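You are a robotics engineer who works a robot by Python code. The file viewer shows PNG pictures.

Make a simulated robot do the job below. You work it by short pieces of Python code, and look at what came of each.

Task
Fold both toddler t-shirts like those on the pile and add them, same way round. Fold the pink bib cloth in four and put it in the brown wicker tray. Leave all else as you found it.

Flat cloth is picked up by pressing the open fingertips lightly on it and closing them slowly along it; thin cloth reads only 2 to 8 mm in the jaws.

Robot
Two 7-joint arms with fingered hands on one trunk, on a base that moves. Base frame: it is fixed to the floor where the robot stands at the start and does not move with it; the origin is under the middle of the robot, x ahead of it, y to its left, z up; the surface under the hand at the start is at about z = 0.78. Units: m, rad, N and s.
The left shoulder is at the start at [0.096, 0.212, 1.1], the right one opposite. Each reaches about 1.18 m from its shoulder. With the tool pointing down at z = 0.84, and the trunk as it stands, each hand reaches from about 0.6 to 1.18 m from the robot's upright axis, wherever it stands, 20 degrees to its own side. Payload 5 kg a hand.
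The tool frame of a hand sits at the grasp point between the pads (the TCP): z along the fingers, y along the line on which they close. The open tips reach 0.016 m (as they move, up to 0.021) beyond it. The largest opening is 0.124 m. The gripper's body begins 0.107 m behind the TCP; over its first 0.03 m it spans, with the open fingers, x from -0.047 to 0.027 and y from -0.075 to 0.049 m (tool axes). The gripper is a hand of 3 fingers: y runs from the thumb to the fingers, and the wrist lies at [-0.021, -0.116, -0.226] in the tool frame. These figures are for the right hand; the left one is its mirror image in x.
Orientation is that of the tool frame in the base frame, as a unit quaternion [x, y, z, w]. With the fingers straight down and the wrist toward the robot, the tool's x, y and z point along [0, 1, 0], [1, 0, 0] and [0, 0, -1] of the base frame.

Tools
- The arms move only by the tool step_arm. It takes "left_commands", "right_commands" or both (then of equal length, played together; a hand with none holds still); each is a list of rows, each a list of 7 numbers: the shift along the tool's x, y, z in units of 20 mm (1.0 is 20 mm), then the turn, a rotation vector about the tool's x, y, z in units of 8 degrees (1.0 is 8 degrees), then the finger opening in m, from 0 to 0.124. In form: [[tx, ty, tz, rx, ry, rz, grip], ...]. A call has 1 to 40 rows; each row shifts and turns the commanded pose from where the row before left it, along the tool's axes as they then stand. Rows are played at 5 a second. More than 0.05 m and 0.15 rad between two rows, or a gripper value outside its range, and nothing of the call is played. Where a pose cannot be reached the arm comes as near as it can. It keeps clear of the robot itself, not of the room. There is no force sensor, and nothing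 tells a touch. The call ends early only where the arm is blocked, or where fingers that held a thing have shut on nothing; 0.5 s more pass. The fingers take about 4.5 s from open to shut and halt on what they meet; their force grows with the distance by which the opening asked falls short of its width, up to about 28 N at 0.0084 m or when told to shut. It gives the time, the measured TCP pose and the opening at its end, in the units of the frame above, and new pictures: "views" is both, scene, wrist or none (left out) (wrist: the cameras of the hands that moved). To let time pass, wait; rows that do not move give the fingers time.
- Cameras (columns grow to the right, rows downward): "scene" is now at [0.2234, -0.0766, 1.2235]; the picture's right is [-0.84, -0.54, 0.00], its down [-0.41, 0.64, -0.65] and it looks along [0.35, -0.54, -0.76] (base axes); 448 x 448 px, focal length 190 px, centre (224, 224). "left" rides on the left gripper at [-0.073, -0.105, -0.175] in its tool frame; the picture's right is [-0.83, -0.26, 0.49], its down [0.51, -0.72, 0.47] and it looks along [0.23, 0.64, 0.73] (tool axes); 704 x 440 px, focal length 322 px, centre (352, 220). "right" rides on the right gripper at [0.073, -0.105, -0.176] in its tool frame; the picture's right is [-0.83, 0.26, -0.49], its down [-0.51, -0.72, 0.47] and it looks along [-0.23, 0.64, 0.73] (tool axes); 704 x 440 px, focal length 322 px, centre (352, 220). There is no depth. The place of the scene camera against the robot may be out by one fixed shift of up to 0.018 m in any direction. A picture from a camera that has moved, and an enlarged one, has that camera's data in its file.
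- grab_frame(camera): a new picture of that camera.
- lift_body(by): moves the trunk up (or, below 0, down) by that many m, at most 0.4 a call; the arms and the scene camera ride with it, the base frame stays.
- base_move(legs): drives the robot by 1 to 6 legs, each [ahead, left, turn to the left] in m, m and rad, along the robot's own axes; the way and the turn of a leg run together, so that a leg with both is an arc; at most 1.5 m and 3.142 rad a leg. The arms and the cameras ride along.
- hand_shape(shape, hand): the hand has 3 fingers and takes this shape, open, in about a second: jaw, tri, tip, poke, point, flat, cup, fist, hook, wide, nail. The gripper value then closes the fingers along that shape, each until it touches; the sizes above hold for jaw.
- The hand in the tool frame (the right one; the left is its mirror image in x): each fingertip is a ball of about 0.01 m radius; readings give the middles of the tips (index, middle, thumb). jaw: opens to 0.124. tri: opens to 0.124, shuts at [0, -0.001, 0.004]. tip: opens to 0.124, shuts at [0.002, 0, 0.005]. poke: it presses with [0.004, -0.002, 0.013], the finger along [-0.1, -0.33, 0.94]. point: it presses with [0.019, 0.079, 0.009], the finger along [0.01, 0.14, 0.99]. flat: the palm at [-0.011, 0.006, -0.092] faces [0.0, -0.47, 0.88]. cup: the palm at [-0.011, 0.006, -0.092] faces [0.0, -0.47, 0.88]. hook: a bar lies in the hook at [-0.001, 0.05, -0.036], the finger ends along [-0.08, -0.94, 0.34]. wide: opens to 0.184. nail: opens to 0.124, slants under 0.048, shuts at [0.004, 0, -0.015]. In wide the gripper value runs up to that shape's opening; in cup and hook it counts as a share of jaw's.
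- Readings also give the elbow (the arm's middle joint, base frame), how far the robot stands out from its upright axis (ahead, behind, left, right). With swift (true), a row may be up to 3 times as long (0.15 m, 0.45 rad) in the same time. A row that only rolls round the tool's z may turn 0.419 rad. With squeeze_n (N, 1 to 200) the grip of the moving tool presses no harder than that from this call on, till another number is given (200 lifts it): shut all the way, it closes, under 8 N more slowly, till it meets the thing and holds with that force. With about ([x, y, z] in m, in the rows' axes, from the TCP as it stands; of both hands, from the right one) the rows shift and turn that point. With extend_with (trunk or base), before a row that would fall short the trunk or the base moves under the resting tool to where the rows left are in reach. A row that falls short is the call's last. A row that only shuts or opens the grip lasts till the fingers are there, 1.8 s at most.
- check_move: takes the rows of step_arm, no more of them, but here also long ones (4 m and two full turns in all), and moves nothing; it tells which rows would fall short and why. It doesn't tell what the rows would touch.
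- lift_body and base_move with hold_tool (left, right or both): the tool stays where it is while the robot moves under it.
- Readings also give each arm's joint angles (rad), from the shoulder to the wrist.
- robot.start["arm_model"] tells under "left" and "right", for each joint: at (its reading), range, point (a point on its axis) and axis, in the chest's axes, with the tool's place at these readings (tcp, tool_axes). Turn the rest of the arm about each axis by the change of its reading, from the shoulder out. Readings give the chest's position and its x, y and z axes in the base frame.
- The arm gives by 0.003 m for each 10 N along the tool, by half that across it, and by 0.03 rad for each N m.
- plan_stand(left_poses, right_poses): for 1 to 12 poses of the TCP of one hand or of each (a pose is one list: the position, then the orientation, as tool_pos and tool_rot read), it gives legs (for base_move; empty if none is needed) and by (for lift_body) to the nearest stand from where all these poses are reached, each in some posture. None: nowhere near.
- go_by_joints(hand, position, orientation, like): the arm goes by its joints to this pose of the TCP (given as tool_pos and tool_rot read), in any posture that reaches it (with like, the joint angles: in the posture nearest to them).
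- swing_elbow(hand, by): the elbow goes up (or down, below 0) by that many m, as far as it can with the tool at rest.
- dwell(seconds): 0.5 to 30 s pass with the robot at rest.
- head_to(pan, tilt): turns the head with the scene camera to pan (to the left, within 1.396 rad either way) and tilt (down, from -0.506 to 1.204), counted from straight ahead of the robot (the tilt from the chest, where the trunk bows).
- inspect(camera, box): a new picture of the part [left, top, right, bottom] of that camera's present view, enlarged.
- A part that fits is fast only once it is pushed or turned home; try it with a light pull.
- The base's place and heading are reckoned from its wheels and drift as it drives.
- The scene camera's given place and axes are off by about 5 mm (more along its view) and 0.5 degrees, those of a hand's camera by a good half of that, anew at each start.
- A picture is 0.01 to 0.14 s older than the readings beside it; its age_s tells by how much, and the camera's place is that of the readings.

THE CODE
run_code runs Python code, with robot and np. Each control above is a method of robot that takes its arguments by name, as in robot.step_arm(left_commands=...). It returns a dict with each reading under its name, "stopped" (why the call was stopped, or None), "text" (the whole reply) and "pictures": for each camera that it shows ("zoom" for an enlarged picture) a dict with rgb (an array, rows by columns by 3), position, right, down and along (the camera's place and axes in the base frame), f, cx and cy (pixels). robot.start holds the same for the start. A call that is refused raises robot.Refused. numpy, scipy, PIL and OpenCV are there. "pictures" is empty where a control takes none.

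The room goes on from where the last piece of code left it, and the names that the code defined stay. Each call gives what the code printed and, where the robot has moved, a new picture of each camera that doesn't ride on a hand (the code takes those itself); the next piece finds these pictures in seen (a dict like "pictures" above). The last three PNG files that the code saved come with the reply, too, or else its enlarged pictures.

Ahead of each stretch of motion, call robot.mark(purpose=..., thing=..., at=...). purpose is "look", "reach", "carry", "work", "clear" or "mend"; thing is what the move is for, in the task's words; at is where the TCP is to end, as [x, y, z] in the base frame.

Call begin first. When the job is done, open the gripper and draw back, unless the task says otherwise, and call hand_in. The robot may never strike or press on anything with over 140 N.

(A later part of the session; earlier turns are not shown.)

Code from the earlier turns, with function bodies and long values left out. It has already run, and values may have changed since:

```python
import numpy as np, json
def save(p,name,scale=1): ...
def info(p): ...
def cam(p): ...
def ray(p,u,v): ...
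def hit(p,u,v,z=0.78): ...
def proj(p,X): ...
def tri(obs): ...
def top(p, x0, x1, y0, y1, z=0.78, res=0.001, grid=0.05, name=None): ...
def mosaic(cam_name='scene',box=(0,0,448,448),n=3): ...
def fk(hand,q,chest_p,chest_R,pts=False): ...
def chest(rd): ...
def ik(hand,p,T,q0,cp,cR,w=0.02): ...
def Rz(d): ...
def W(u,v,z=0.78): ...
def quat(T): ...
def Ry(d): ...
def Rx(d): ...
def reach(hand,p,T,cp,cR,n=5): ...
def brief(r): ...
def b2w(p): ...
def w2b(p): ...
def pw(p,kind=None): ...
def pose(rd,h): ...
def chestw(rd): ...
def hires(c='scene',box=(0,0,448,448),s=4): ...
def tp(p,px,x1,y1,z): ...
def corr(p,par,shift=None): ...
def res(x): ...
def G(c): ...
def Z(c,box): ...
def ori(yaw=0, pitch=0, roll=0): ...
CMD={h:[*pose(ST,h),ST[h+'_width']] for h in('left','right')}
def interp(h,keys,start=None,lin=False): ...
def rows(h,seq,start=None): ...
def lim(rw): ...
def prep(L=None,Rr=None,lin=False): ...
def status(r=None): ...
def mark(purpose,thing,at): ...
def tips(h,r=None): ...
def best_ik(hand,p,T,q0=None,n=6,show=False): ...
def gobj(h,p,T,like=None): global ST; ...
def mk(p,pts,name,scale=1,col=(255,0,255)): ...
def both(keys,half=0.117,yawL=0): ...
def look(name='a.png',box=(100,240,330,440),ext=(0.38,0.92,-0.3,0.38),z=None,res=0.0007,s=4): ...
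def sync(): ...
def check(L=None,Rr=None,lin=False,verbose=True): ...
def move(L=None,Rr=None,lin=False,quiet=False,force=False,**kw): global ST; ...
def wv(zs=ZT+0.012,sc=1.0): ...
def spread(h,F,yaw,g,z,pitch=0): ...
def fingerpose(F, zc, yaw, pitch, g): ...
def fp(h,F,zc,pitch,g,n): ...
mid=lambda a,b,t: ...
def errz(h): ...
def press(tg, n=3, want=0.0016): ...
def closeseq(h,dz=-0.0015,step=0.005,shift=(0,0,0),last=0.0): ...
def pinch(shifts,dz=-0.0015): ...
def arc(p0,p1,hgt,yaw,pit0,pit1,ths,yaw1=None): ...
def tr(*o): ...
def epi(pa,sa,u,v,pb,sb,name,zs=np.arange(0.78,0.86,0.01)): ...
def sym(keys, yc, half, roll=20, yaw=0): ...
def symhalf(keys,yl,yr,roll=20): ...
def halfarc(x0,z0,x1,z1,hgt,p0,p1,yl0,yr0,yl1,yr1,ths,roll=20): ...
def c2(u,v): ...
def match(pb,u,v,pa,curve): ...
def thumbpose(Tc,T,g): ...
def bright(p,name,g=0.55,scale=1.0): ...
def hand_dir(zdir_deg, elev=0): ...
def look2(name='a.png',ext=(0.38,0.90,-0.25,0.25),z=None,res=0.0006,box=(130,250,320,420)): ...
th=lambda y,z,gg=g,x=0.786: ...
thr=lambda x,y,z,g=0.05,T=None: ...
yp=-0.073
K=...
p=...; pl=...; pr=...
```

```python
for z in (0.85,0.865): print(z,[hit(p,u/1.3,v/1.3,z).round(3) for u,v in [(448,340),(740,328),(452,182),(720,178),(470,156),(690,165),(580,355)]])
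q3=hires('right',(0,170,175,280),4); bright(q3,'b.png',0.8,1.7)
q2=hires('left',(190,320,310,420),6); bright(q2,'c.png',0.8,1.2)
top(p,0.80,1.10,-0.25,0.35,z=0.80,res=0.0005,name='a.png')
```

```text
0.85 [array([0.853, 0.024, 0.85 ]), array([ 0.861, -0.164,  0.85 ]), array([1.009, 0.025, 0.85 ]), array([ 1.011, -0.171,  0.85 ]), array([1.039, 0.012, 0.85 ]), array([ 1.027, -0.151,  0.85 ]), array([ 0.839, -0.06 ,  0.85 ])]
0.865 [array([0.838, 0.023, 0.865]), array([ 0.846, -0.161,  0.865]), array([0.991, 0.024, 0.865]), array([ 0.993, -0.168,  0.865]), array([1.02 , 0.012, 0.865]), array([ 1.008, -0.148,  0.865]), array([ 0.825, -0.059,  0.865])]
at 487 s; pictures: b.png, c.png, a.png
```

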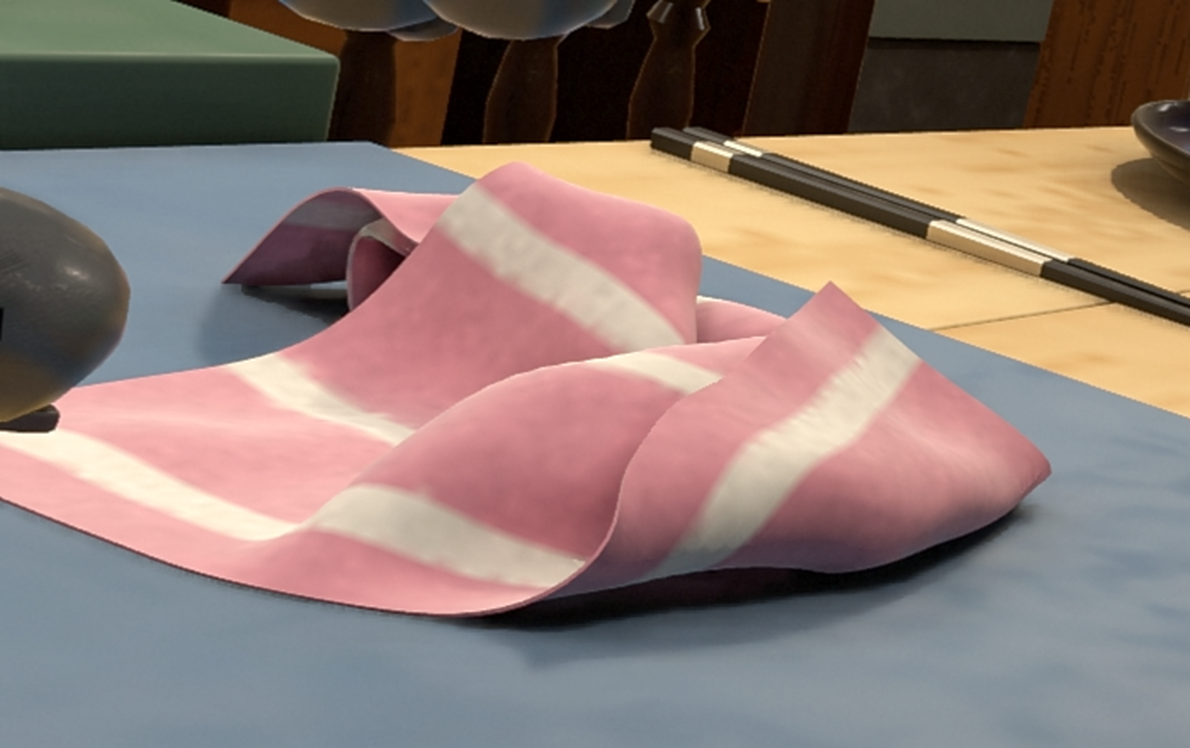

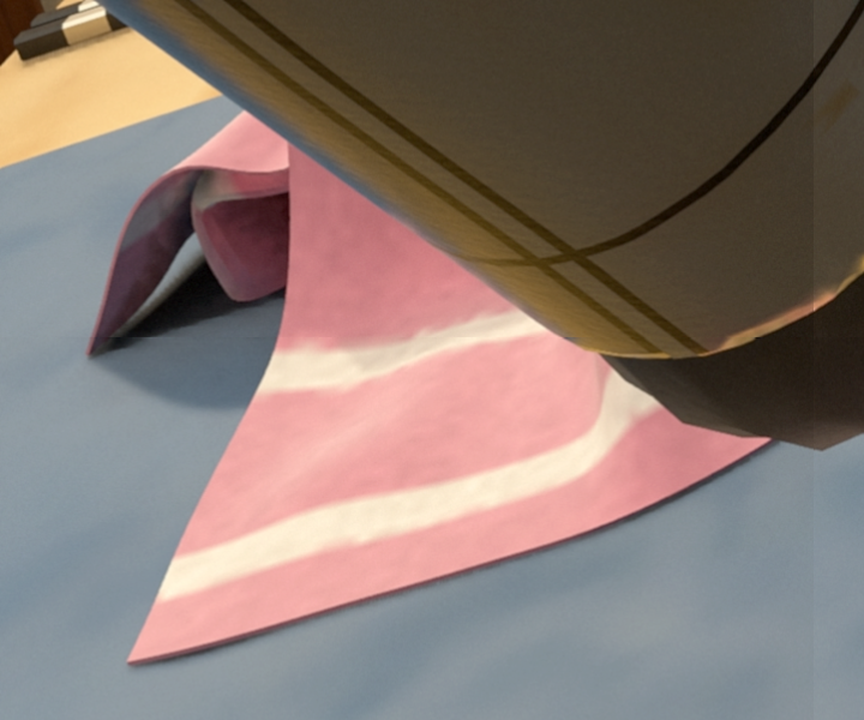

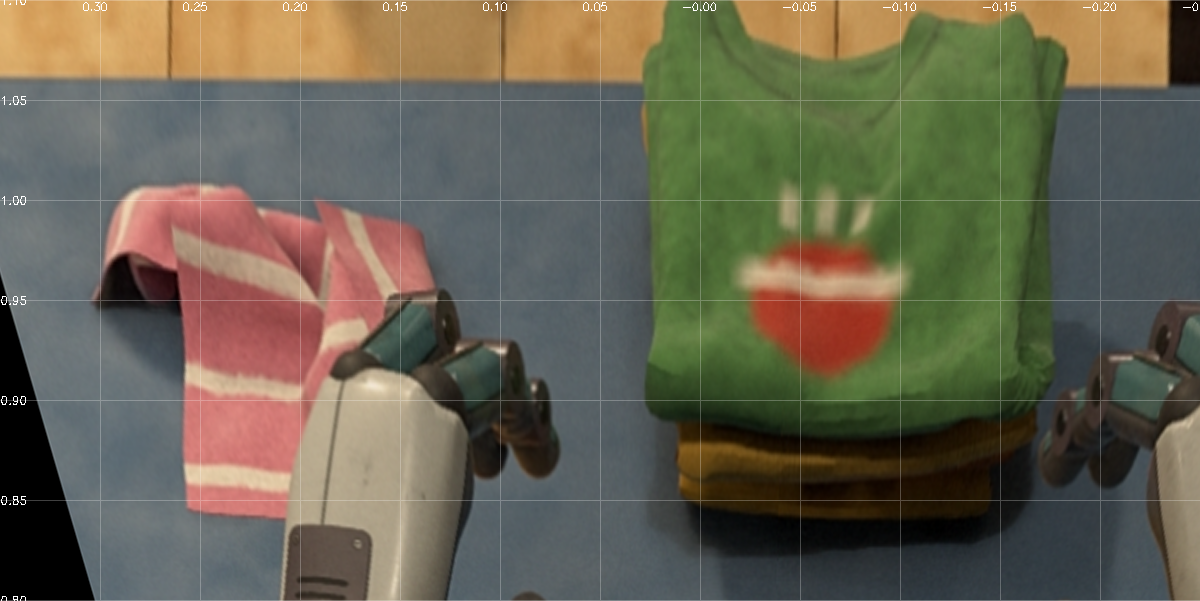

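```python
B=tr((p,1.3,228,245),(q3,1.7,830,283))
tr((p,1.3,297,258),(q3,1.7,1050,468))
tr((p,1.3,245,249),(q3,1.7,878,325)); tr((p,1.3,258,252),(q3,1.7,918,358))
A=tr((p,1.3,93,408),(q2,1.2,128,662))
C=tr((p,1.3,60,296),(q3,1.7,222,282))
tr((p,1.3,126,248),(q3,1.7,515,163))
q=hires('scene',(165,258,205,292),6); bright(q,'a.png',0.8,4)
```

```text
[0.9791 0.1875 0.8172] [0.001 0.001]
[0.9988 0.1425 0.7859] [0.0015 0.0015]
[0.9811 0.1762 0.8112] [0.0013 0.0013]
[0.9835 0.1676 0.8061] [0.0013 0.0013]
[0.8739 0.2683 0.7668] [0.0018 0.0018]
[0.9701 0.3128 0.7772] [0.0013 0.0013]
[0.9741 0.259  0.821 ] [0.0003 0.0003]
at 487 s; pictures: a.png
```

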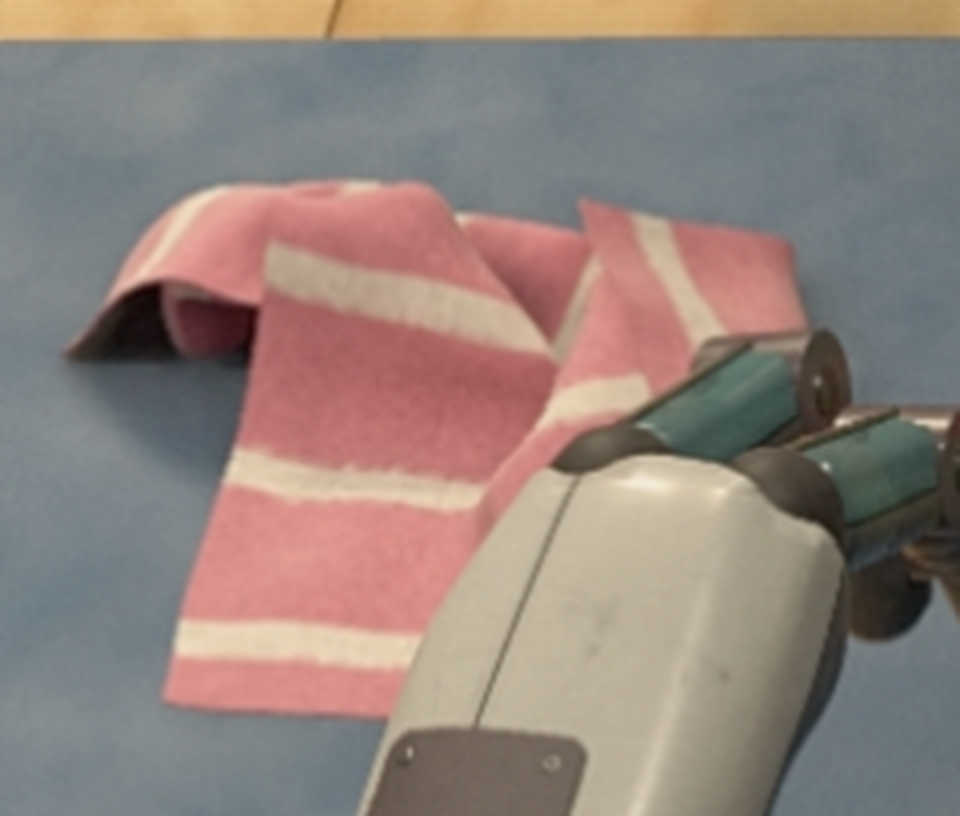

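```python
mark('reach','pink bib cloth',(0.905,0.237,0.793))
KL=[((0.82,0.175,0.885),ori(-3,24,-10),0.015,5),((0.895,0.232,0.835),ori(0,4,-1),0.0,5),((0.903,0.237,0.803),ori(0,0),0.0,3)]
KR=[((0.70,-0.165,0.905),ori(14,28,12),0.02,5),((0.66,-0.15,0.905),ori(32,10,3),0.01,5),((0.65,-0.14,0.90),ori(38,4),0.0,3)]
if check(L=KL,Rr=KR):
    move(L=KL,Rr=KR,quiet=True)
    press({'left':(0.903,0.237,0.7915)},2,want=0.001)
    status(); print(tips('left'))
    q=hires('scene',(160,235,230,300),6); bright(q,'a.png',0.8,2)
    pl=G('left'); bright(pl,'b.png',0.8,1.5)
```

```text
rows 13 {'left': (0.0283, 0.078), 'right': (0.0096, 0.087)} every row is in reach
{'left': (np.float64(0.7915), np.float64(1.4))}
left pos [0.9033 0.2356 0.7917] err mm [ 0.3 -1.4  0.2] rot err [-0.1 -0.1 -0. ] w 0.0 q [1.223, 0.487, -1.447, 0.908, 0.867, -0.672, 0.702] elb [0.4  0.4  1.17]
right pos [ 0.6489 -0.1389  0.8996] err mm [-1.1  1.1 -0.4] rot err [-0.  -0.  -0.2] w 0.0 q [1.206, 0.918, -1.491, 1.861, 0.86, -0.689, 0.492] elb [ 0.29 -0.57  1.22]
t 492.0 stopped None
[[0.90911053 0.22573519 0.78772076]
 [0.9082148  0.25053544 0.78779123]
 [0.89830691 0.23674094 0.79109052]]
at 492 s; pictures: scene, a.png, b.png
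```

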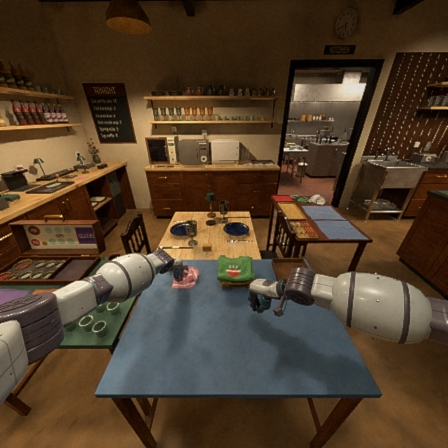

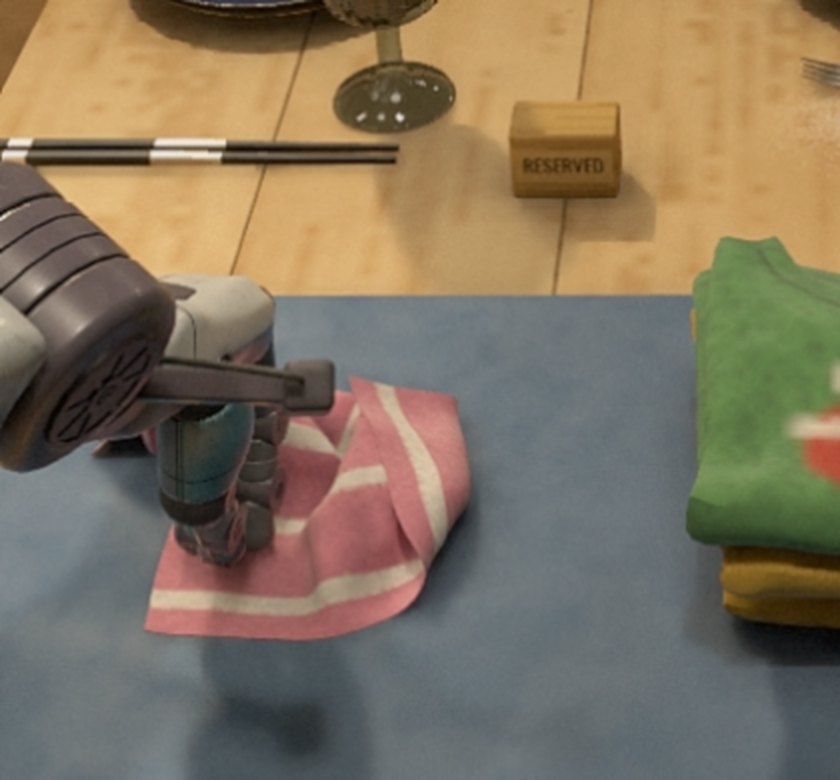

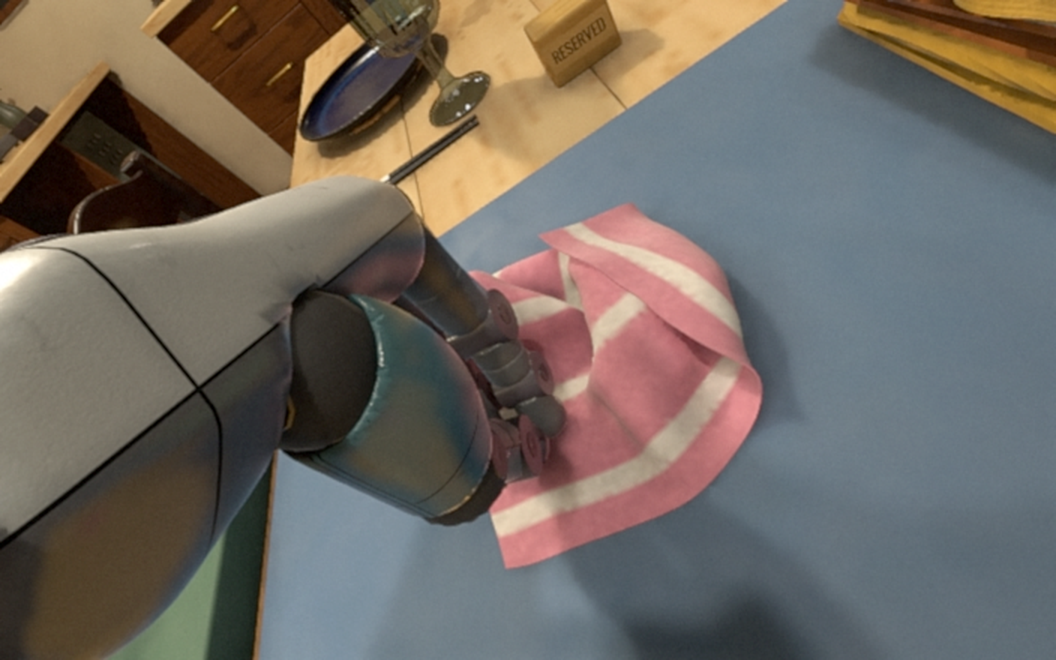

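```python
mark('carry','pink bib cloth',(0.56,0.085,0.791))
move(L=[((0.75,0.195,0.7908),ori(0,0),0.0,9),((0.56,0.085,0.7908),ori(0,0),0.0,11)],Rr=[((0.63,-0.15,0.895),ori(42,2),0.0,9),((0.61,-0.16,0.89),ori(45,0),0.0,11)])
p=look2('a.png',ext=(0.42,0.80,-0.15,0.25),z=0.79,res=0.0005)
pl=G('left'); bright(pl,'b.png',0.8,1.5)
pr=G('right'); bright(pr,'c.png',0.8,1.5)
```

```text
left pos [0.561  0.0839 0.7913] err mm [ 1.  -1.1  0.5] rot err [-0.1 -0.3  0.1] w 0.0 q [0.96, 0.74, -1.503, 1.957, 0.23, -1.234, 1.443] elb [0.29 0.51 1.12]
right pos [ 0.6095 -0.159   0.8903] err mm [-0.5  1.   0.3] rot err [-0.2 -0.3 -0.2] w 0.0 q [1.236, 0.97, -1.55, 1.902, 0.993, -0.686, 0.309] elb [ 0.28 -0.59  1.24]
t 496.7 stopped None
at 497 s; pictures: scene, a.png, b.png, c.png
```

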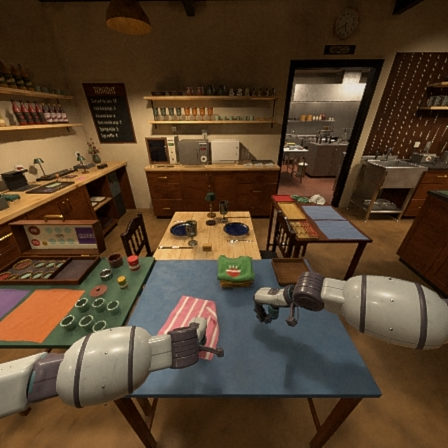

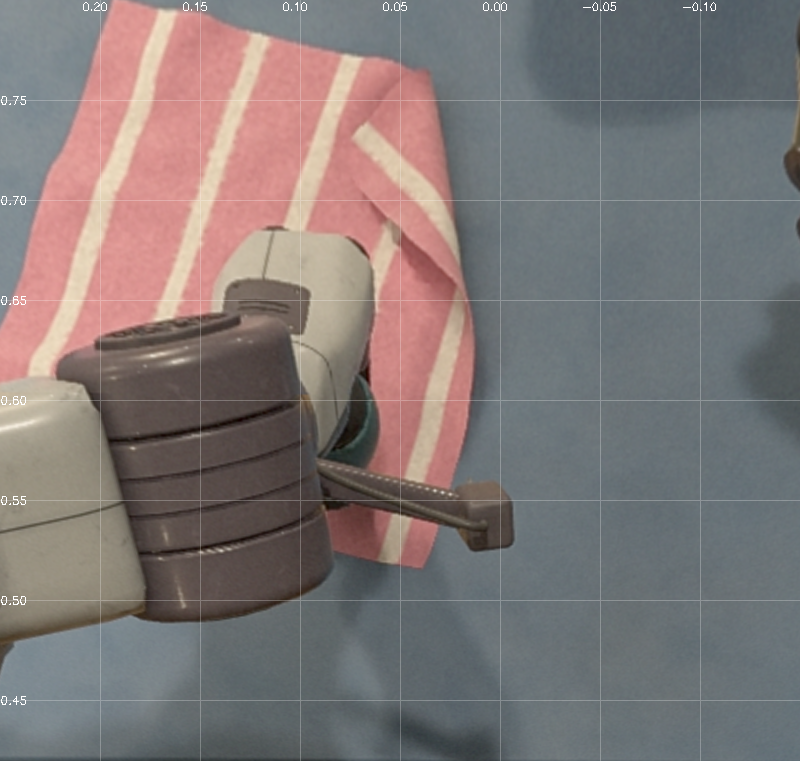

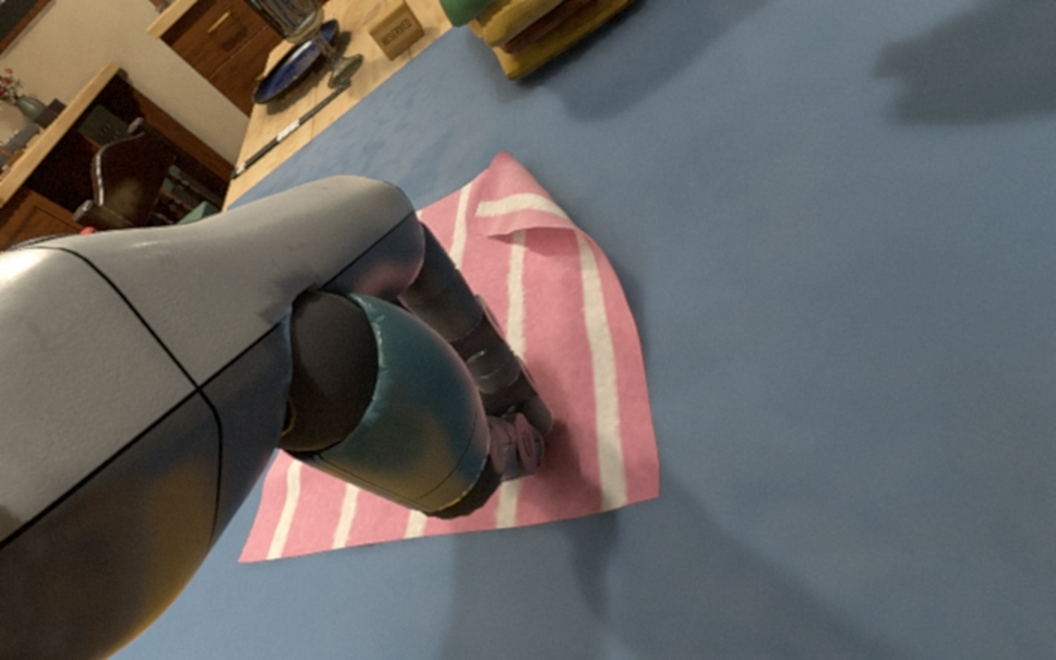

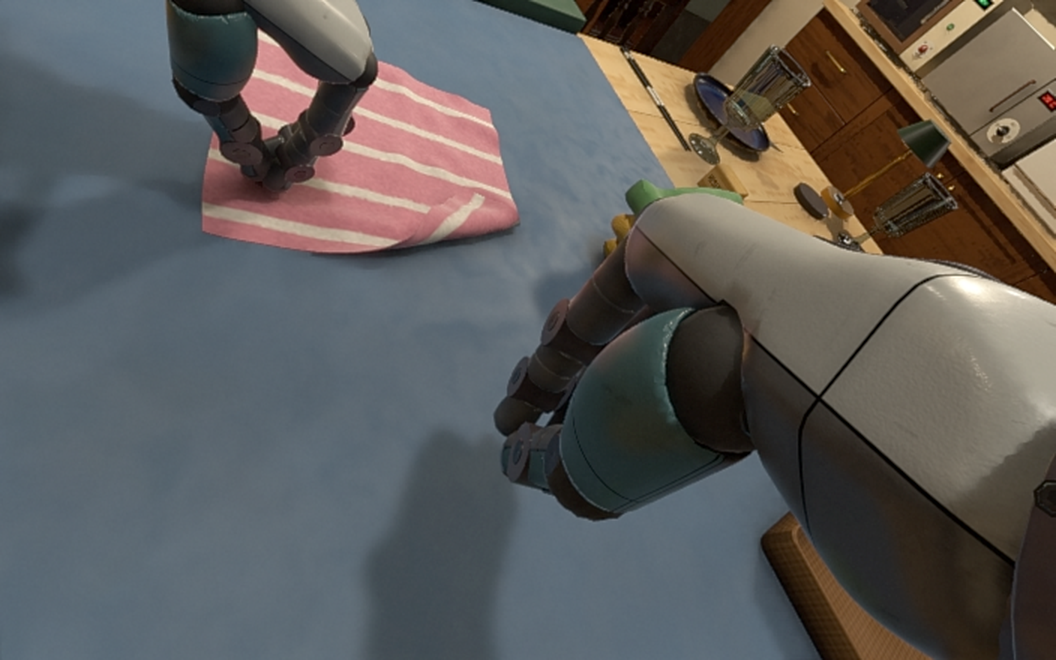

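```python
q2=hires('left',(280,85,430,195),5); bright(q2,'a.png',0.9,1.4)
q3=hires('right',(230,100,370,185),6); bright(q3,'b.png',0.9,1.3)
for nm,(u,v) in dict(A=(660,497),NL=(238,562)).items(): print(nm,hit(pl,u/1.5,v/1.5,0.783).round(3))
for nm,(u,v) in dict(A=(203,232),FL=(489,110),F=(520,224)).items(): print(nm,hit(pr,u/1.5,v/1.5,0.783).round(3))
```

```text
A [0.515 0.04  0.783]
NL [0.58  0.275 0.783]
A [0.52  0.035 0.783]
FL [0.803 0.185 0.783]
F [0.768 0.036 0.783]
at 497 s; pictures: a.png, b.png
```

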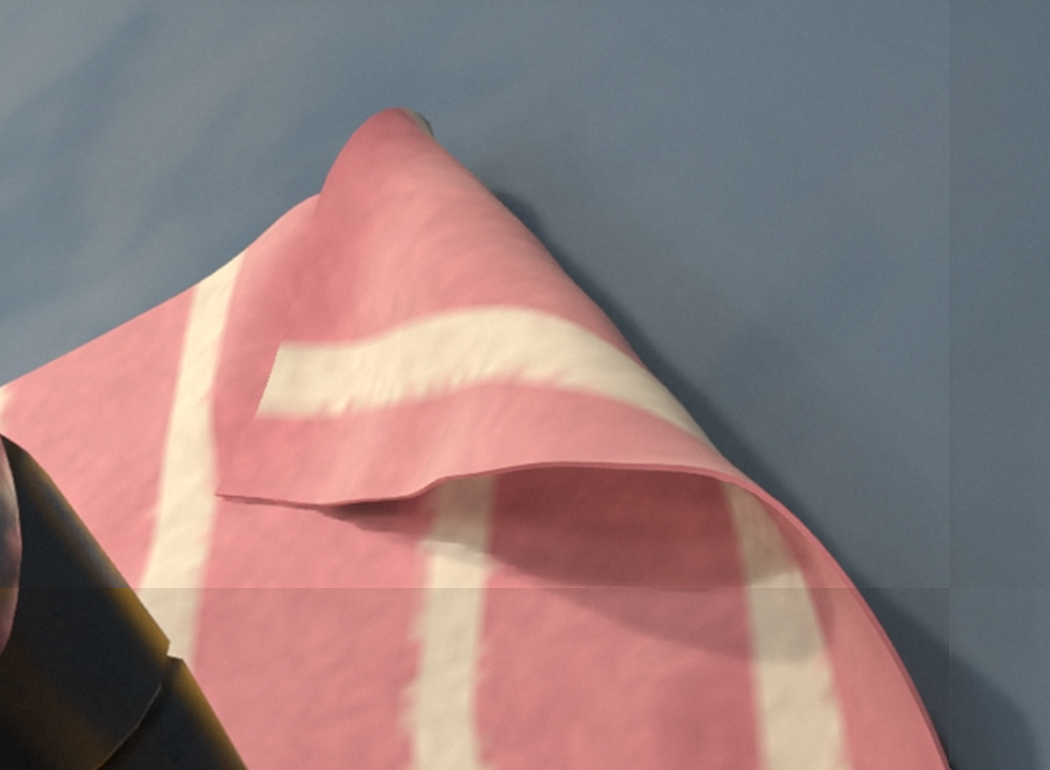

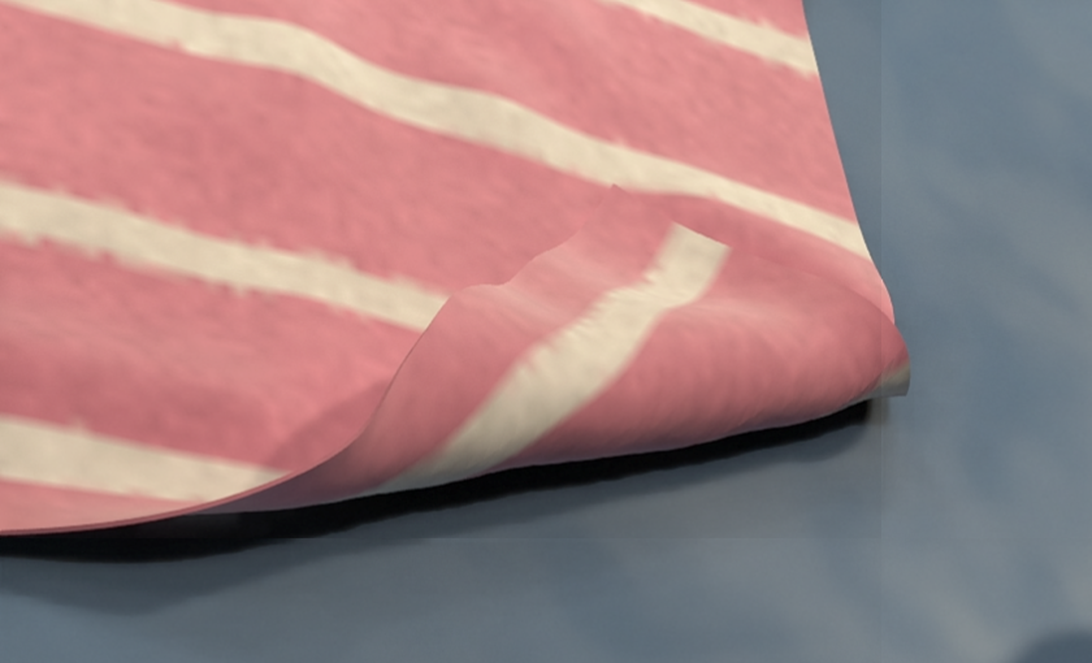

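```python
tr((q2,1.4,217,494),(q3,1.3,613,185))
tr((q2,1.4,257,416),(q3,1.3,675,223)); tr((q2,1.4,280,343),(q3,1.3,728,246))
tr((q2,1.4,440,480),(q3,1.3,455,292))
tr((q2,1.4,432,128),(q3,1.3,908,393))
curve=np.array([(613,185),(575,235),(505,283),(455,292),(410,350),(360,435),(290,475),(150,520),(0,533)])/1.3
for u,v in [(330,505),(440,480),(540,465),(630,463),(720,472),(790,510),(860,590),(950,765)]:
    d,X=match(q2,u/1.4,v/1.4,q3,curve); print((u,v),round(d,1),X.round(3))
```

```text
[0.7328 0.0882 0.7745] [0.0007 0.0007]
[0.7399 0.0775 0.7772] [0.0007 0.0007]
[0.745  0.0687 0.7818] [0.0009 0.0009]
[0.6802 0.0504 0.7925] [0.0021 0.0021]
[0.767  0.0344 0.7837] [0.0007 0.0007]
(330, 505) 0.6 [0.714 0.072 0.776]
(440, 480) 0.5 [0.688 0.053 0.789]
(540, 465) 0.4 [0.669 0.039 0.797]
(630, 463) 1.1 [0.659 0.029 0.798]
(720, 472) 1.2 [0.651 0.021 0.796]
(790, 510) 0.8 [0.642 0.016 0.794]
(860, 590) 1.1 [0.63  0.014 0.79 ]
(950, 765) 0.7 [0.609 0.015 0.783]
at 497 s; pictures: none, as the robot has not moved
```

```python
def fingerpose(Fc,T,g,h='right'):
    return np.array(Fc)-T@np.array([-0.004 if h=='right' else 0.004,g/2+0.0105,0.005])
g=0.05; T1=ori(84,-28); T2=ori(84,-12)
fp=lambda x,y,z,T=T1: fingerpose((x,y,z),T,g)
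mark('reach','pink bib cloth',fp(0.686,0.083,0.7965))
K1=[((0.675,-0.03,0.875),ori(70,-15),0.04,5),(fp(0.686,0.083,0.825),T1,g,4),(fp(0.686,0.083,0.7965),T1,g,3)]
K2=[(fp(0.690,0.055,0.7975),T1,g,3),(fp(0.697,0.020,0.806),ori(84,-24),g,3),(fp(0.704,-0.012,0.802,T2),ori(84,-18),g,3),(fp(0.706,-0.035,0.822,T2),T2,g,3)]
if check(Rr=K1+K2):
    move(Rr=K1)
    print(tips('right'))
    pl=G('left'); bright(pl,'b.png',0.8,1.5)
```

```text
rows 24 {'right': (0.034, 0.102)} every row is in reach
left pos [0.5596 0.0831 0.7912] err mm [-0.4 -1.9  0.4] rot err [-0.1 -0.2 -0.1] w 0.0 q [0.962, 0.74, -1.503, 1.958, 0.236, -1.232, 1.442] elb [0.29 0.51 1.12]
right pos [0.6791 0.0555 0.8177] err mm [0.1 0.9 0.1] rot err [ 0.1 -0.1 -0.2] w 0.0481 q [1.384, 0.222, -1.731, 1.192, 1.424, -1.103, -0.456] elb [ 0.46 -0.28  1.22]
t 499.5 stopped None
[[0.67297808 0.08416675 0.79755799]
 [0.6976616  0.08174032 0.79678579]
 [0.6759614  0.02129443 0.83122089]]
at 499 s; pictures: scene, b.png
```

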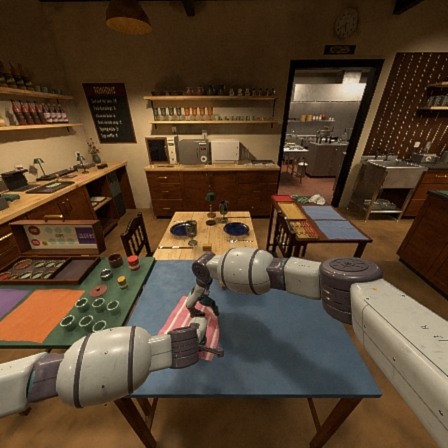

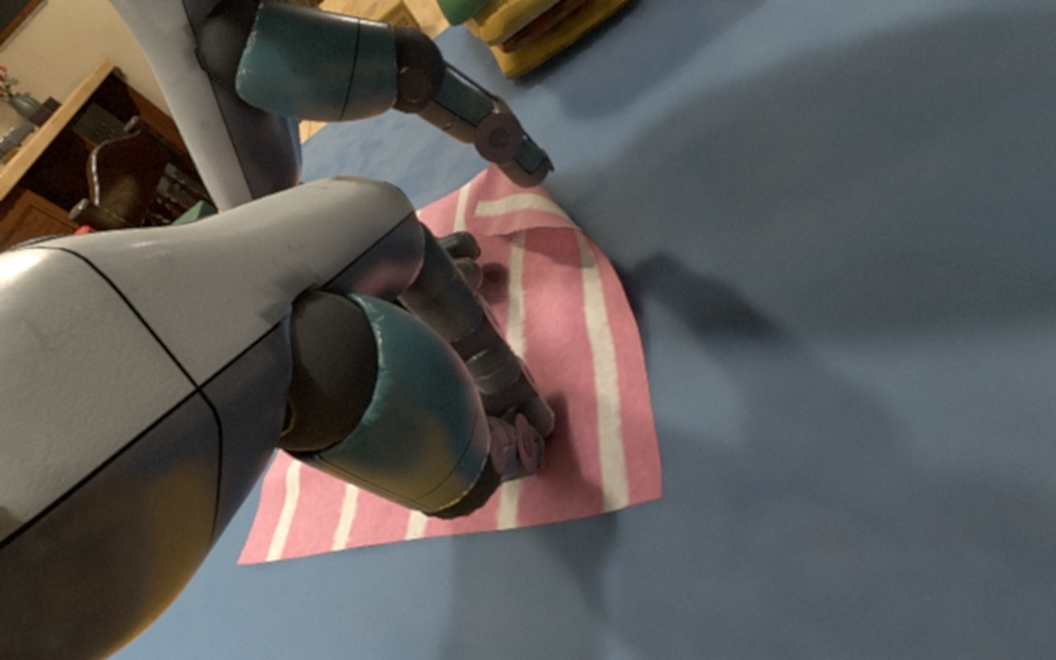

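```python
mark('work','pink bib cloth',K2[-1][0])
K2=[(fp(0.690,0.055,0.7965),T1,g,3),(fp(0.697,0.020,0.802),ori(84,-25),g,3),(fp(0.705,-0.014,0.801,T2),ori(84,-20),g,3),(fp(0.706,-0.045,0.826,T2),ori(80,-14),g,3)]
move(Rr=K2)
pl=G('left'); bright(pl,'b.png',0.8,1.5)
pr=G('right'); bright(pr,'c.png',0.8,1.5)
```

```text
left pos [0.5597 0.0832 0.7912] err mm [-0.3 -1.8  0.4] rot err [-0.1 -0.2 -0. ] w 0.0 q [0.962, 0.74, -1.503, 1.958, 0.234, -1.232, 1.442] elb [0.29 0.51 1.12]
right pos [ 0.6978 -0.0769  0.838 ] err mm [-0.7  1.2 -0.3] rot err [-0.3 -0.3 -0.1] w 0.0483 q [1.34, 0.55, -1.616, 1.363, 1.543, -0.942, -0.642] elb [ 0.41 -0.43  1.22]
t 502.3 stopped None
at 502 s; pictures: scene, b.png, c.png
```

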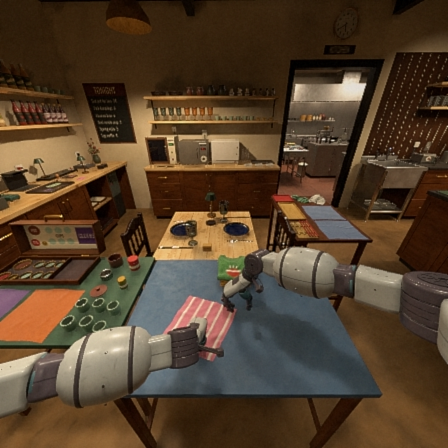

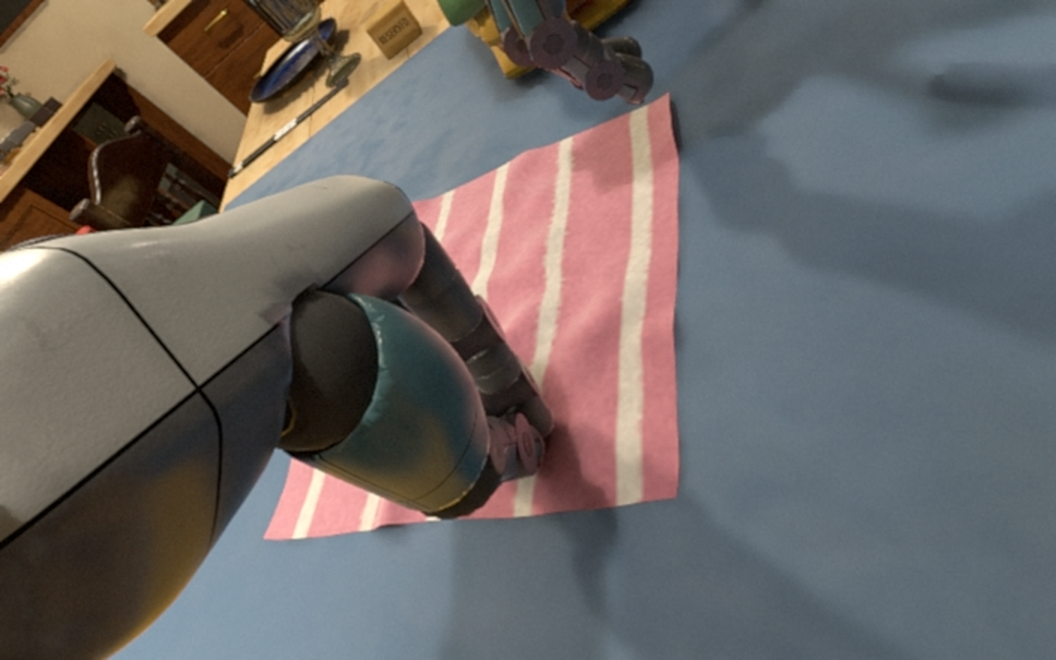

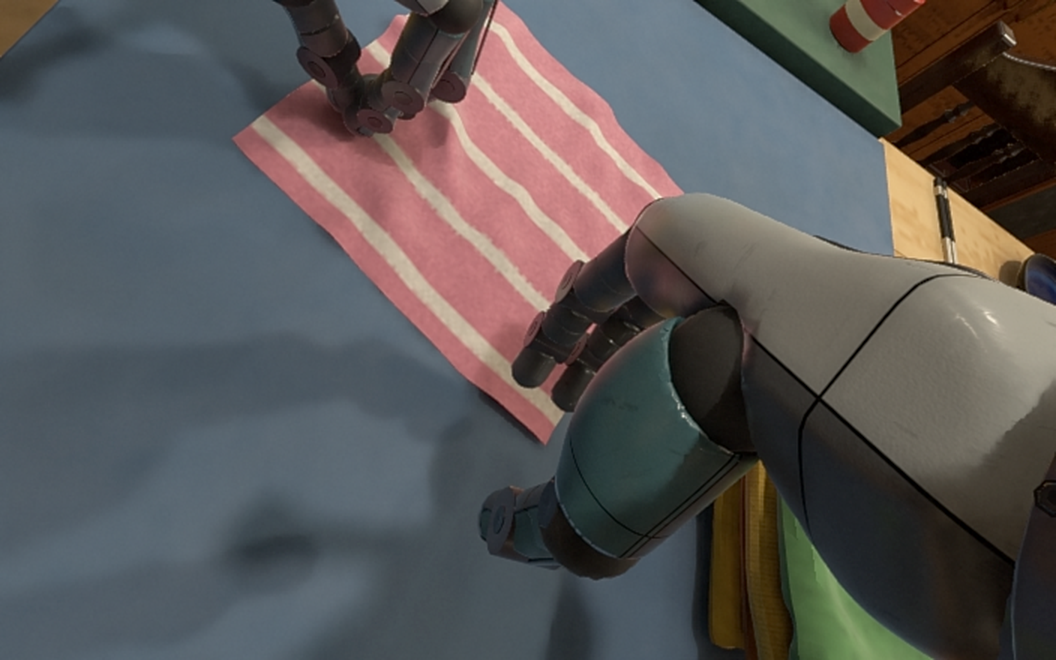

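```python
cA=hit(pl,680/1.5,497/1.5,0.783); cB=hit(pl,670/1.5,93/1.5,0.785); cN=hit(pl,265/1.5,539/1.5,0.783)
print(cA,cB,cN,hit(pr,232/1.5,138/1.5,0.783),hit(pr,545/1.5,445/1.5,0.785))
print(np.linalg.norm(cA-cB),np.linalg.norm(cA-cN))
p=look2('a.png',ext=(0.42,0.85,-0.15,0.32),z=0.783,res=0.0005)
```

```text
[0.5111816  0.03318363 0.783     ] [ 0.71991542 -0.06623239  0.785     ] [0.58432249 0.2526789  0.783     ] [0.51908323 0.03017101 0.783     ] [ 0.72847306 -0.07146244  0.785     ]
0.2312084573844794 0.2313606772302212
at 502 s; pictures: a.png
```

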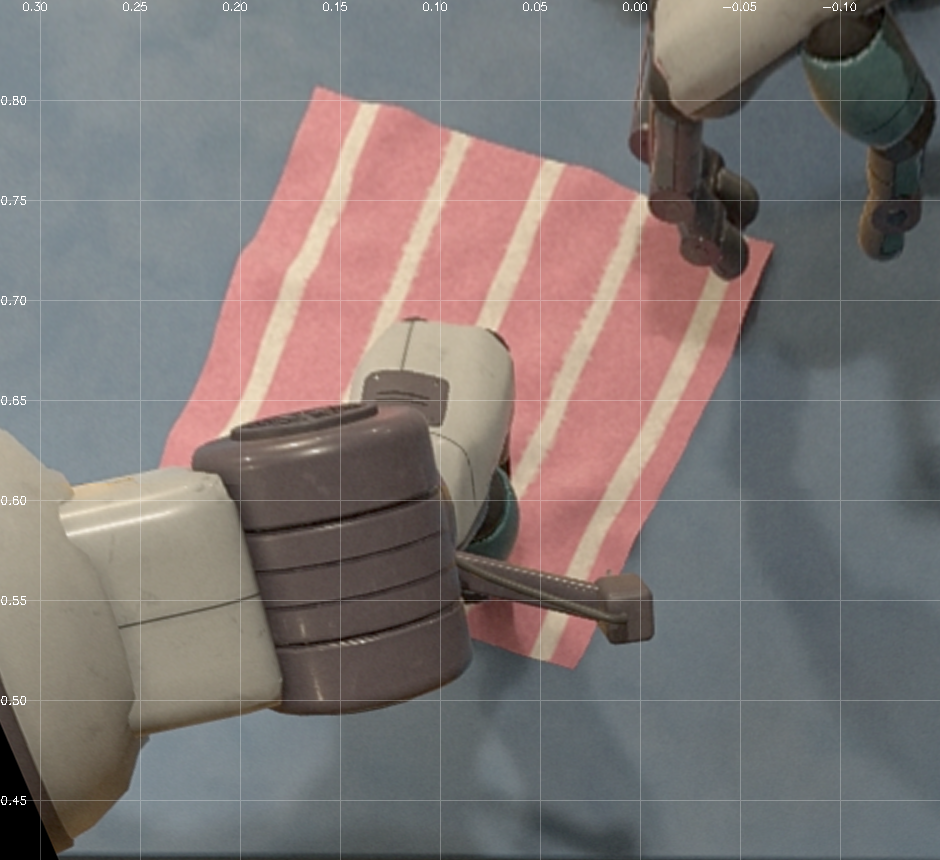

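```python
mark('reach','pink bib cloth',(0.60,0.12,0.795))
KL=[((0.563,0.090,0.812),ori(-3,0),0.0,2),((0.615,0.185,0.828),ori(-24,0),0.0,5),((0.624,0.205,0.815),ori(-30,0),0.0,3),((0.624,0.205,0.802),ori(-30,0),0.0,2)]
KR=[((0.68,-0.075,0.848),ori(68,-10),0.04,2),((0.60,-0.015,0.842),ori(28,-2),0.012,5),((0.572,0.036,0.822),ori(8,0),0.0,3),((0.569,0.038,0.807),ori(6,0),0.0,2)]
if check(L=KL,Rr=KR):
    move(L=KL,Rr=KR,quiet=True)
    press({'left':(0.624,0.205,0.7910),'right':(0.569,0.038,0.7955)},2,want=0.001)
    zl=CMD['left'][0][2]; zr=CMD['right'][0][2]
    mark('carry','pink bib cloth',(0.436,0.0,0.793))
    move(L=[((0.53,0.145,zl),ori(-21,0),0.0,6),((0.436,0.088,zl),ori(-12,0),0.0,6)],Rr=[((0.502,-0.025,zr),ori(15,0),0.0,6),((0.436,-0.089,zr),ori(24,0),0.0,6)])
    p=look2('a.png',ext=(0.35,0.75,-0.22,0.25),z=0.783,res=0.0005,box=(130,250,320,448))
    pl=G('left'); bright(pl,'b.png',0.8,1.5)
```

```text
rows 12 {'left': (0.0286, 0.073), 'right': (0.0246, 0.142)} every row is in reach
{'left': (np.float64(0.791), np.float64(0.8)), 'right': (np.float64(0.7955), np.float64(1.0))}
left pos [0.4361 0.0861 0.7911] err mm [ 0.1 -1.9  0.1] rot err [-0.2  0.1 -0.1] w 0.0 q [0.817, 0.866, -1.517, 2.19, 0.098, -1.196, 1.342] elb [0.22 0.55 1.11]
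right pos [ 0.435  -0.0869  0.7957] err mm [-1.   2.1  0.2] rot err [ 0.2 -0.2 -0.2] w 0.0 q [0.908, 0.904, -1.599, 2.189, 0.155, -1.038, 1.208] elb [ 0.23 -0.57  1.14]
t 509.9 stopped None
at 511 s; pictures: scene, a.png, b.png
```

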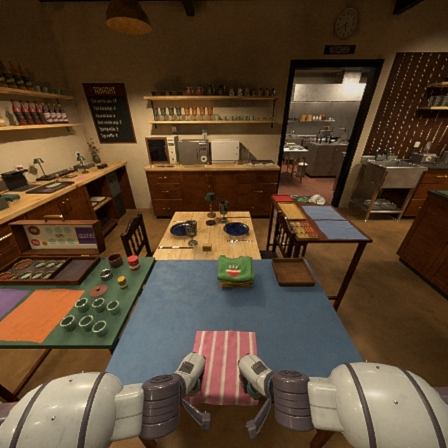

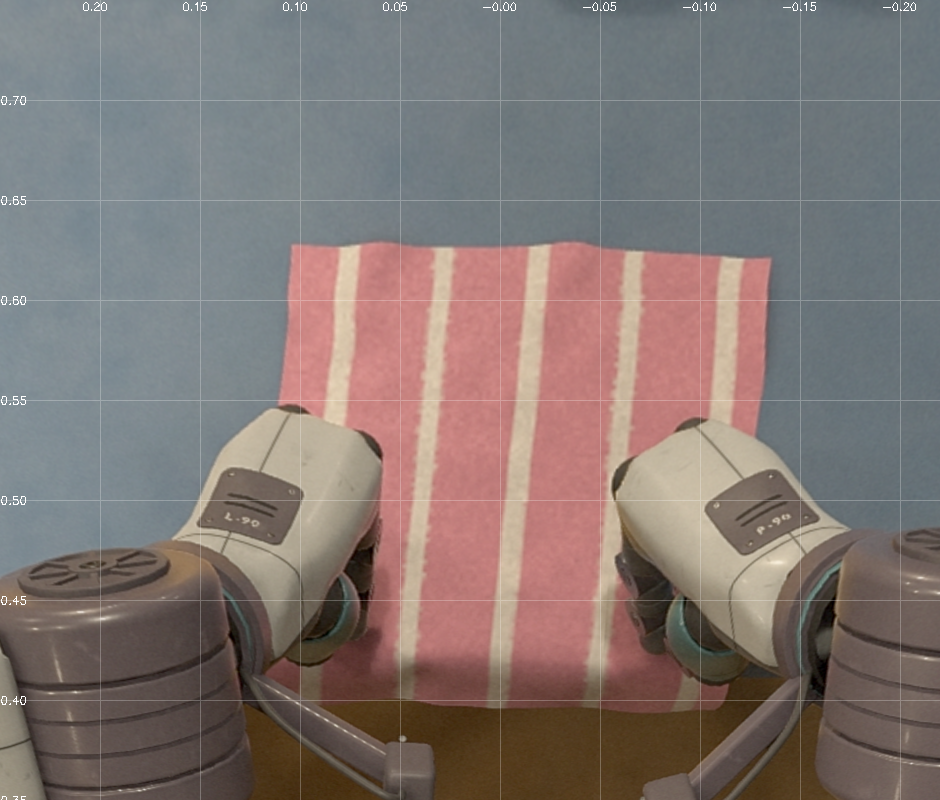

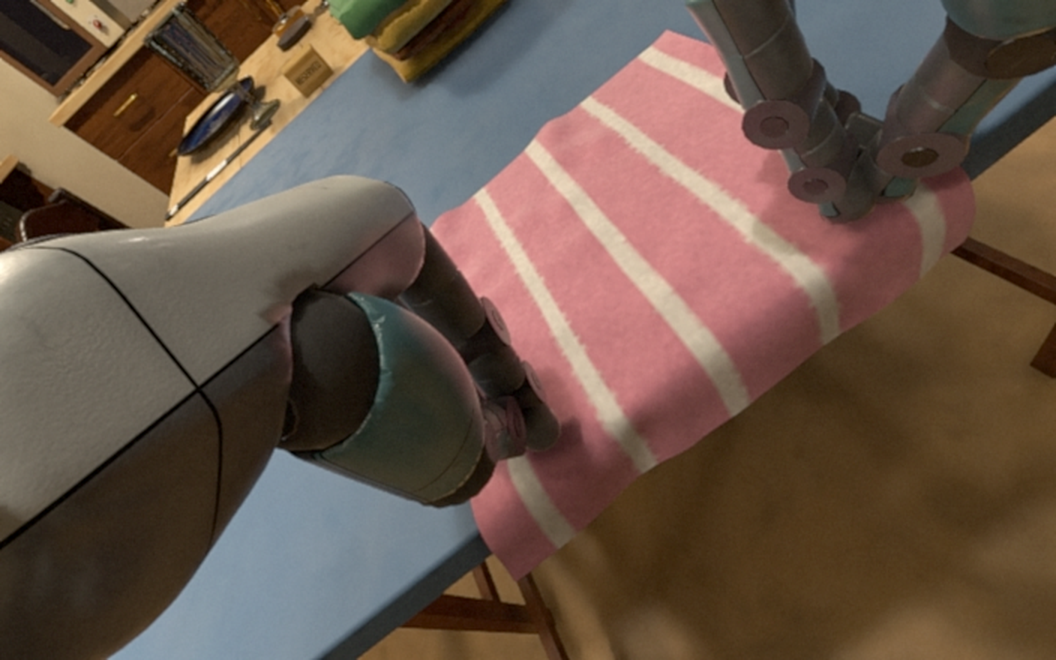

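```python
yc=0.002
mark('reach','pink bib cloth',(0.42,yc,0.775))
K=sym([(0.40,0.855,16,0.04,4),(0.356,0.82,39,0.066,4),(0.354,0.776,46,0.070,4)],yc,0.098)
K['L']=[((0.434,0.089,0.815),ori(-10,1,-3),0.012,2)]+K['L']; K['Rr']=[((0.434,-0.090,0.819),ori(20,1,3),0.012,2)]+K['Rr']
if check(**K):
    move(**K)
    p=look2('a.png',ext=(0.35,0.75,-0.22,0.25),z=0.783,res=0.0005,box=(130,250,320,448))
    pl=G('left'); bright(pl,'b.png',0.8,1.5)
    pr=G('right'); bright(pr,'c.png',0.8,1.5)
    print(tips('left'),tips('right'))
```

```text
rows 14 {'left': (0.0168, 0.103), 'right': (0.0168, 0.124)} every row is in reach
left pos [0.354  0.0983 0.773 ] err mm [ 0.  -1.7 -0.5] rot err [-0.1  0.2  0.2] w 0.0556 q [0.291, 0.92, -1.499, 2.005, -1.449, -1.147, 2.285] elb [0.06 0.57 1.06]
right pos [ 0.3539 -0.0943  0.7774] err mm [-0.1  1.7 -1.1] rot err [ 0.2 -0.1 -0.2] w 0.0505 q [0.304, 0.909, -1.515, 2.016, -1.436, -1.162, 2.264] elb [ 0.06 -0.57  1.06]
t 514.1 stopped None
[[0.38292285 0.08933645 0.80018203]
 [0.38875435 0.11146251 0.79481722]
 [0.32896484 0.09722962 0.7413018 ]] [[ 0.38137494 -0.08542528  0.80252402]
 [ 0.38650586 -0.10659699  0.79688022]
 [ 0.33016984 -0.09349062  0.74862737]]
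at 514 s; pictures: scene, a.png, b.png, c.png
```

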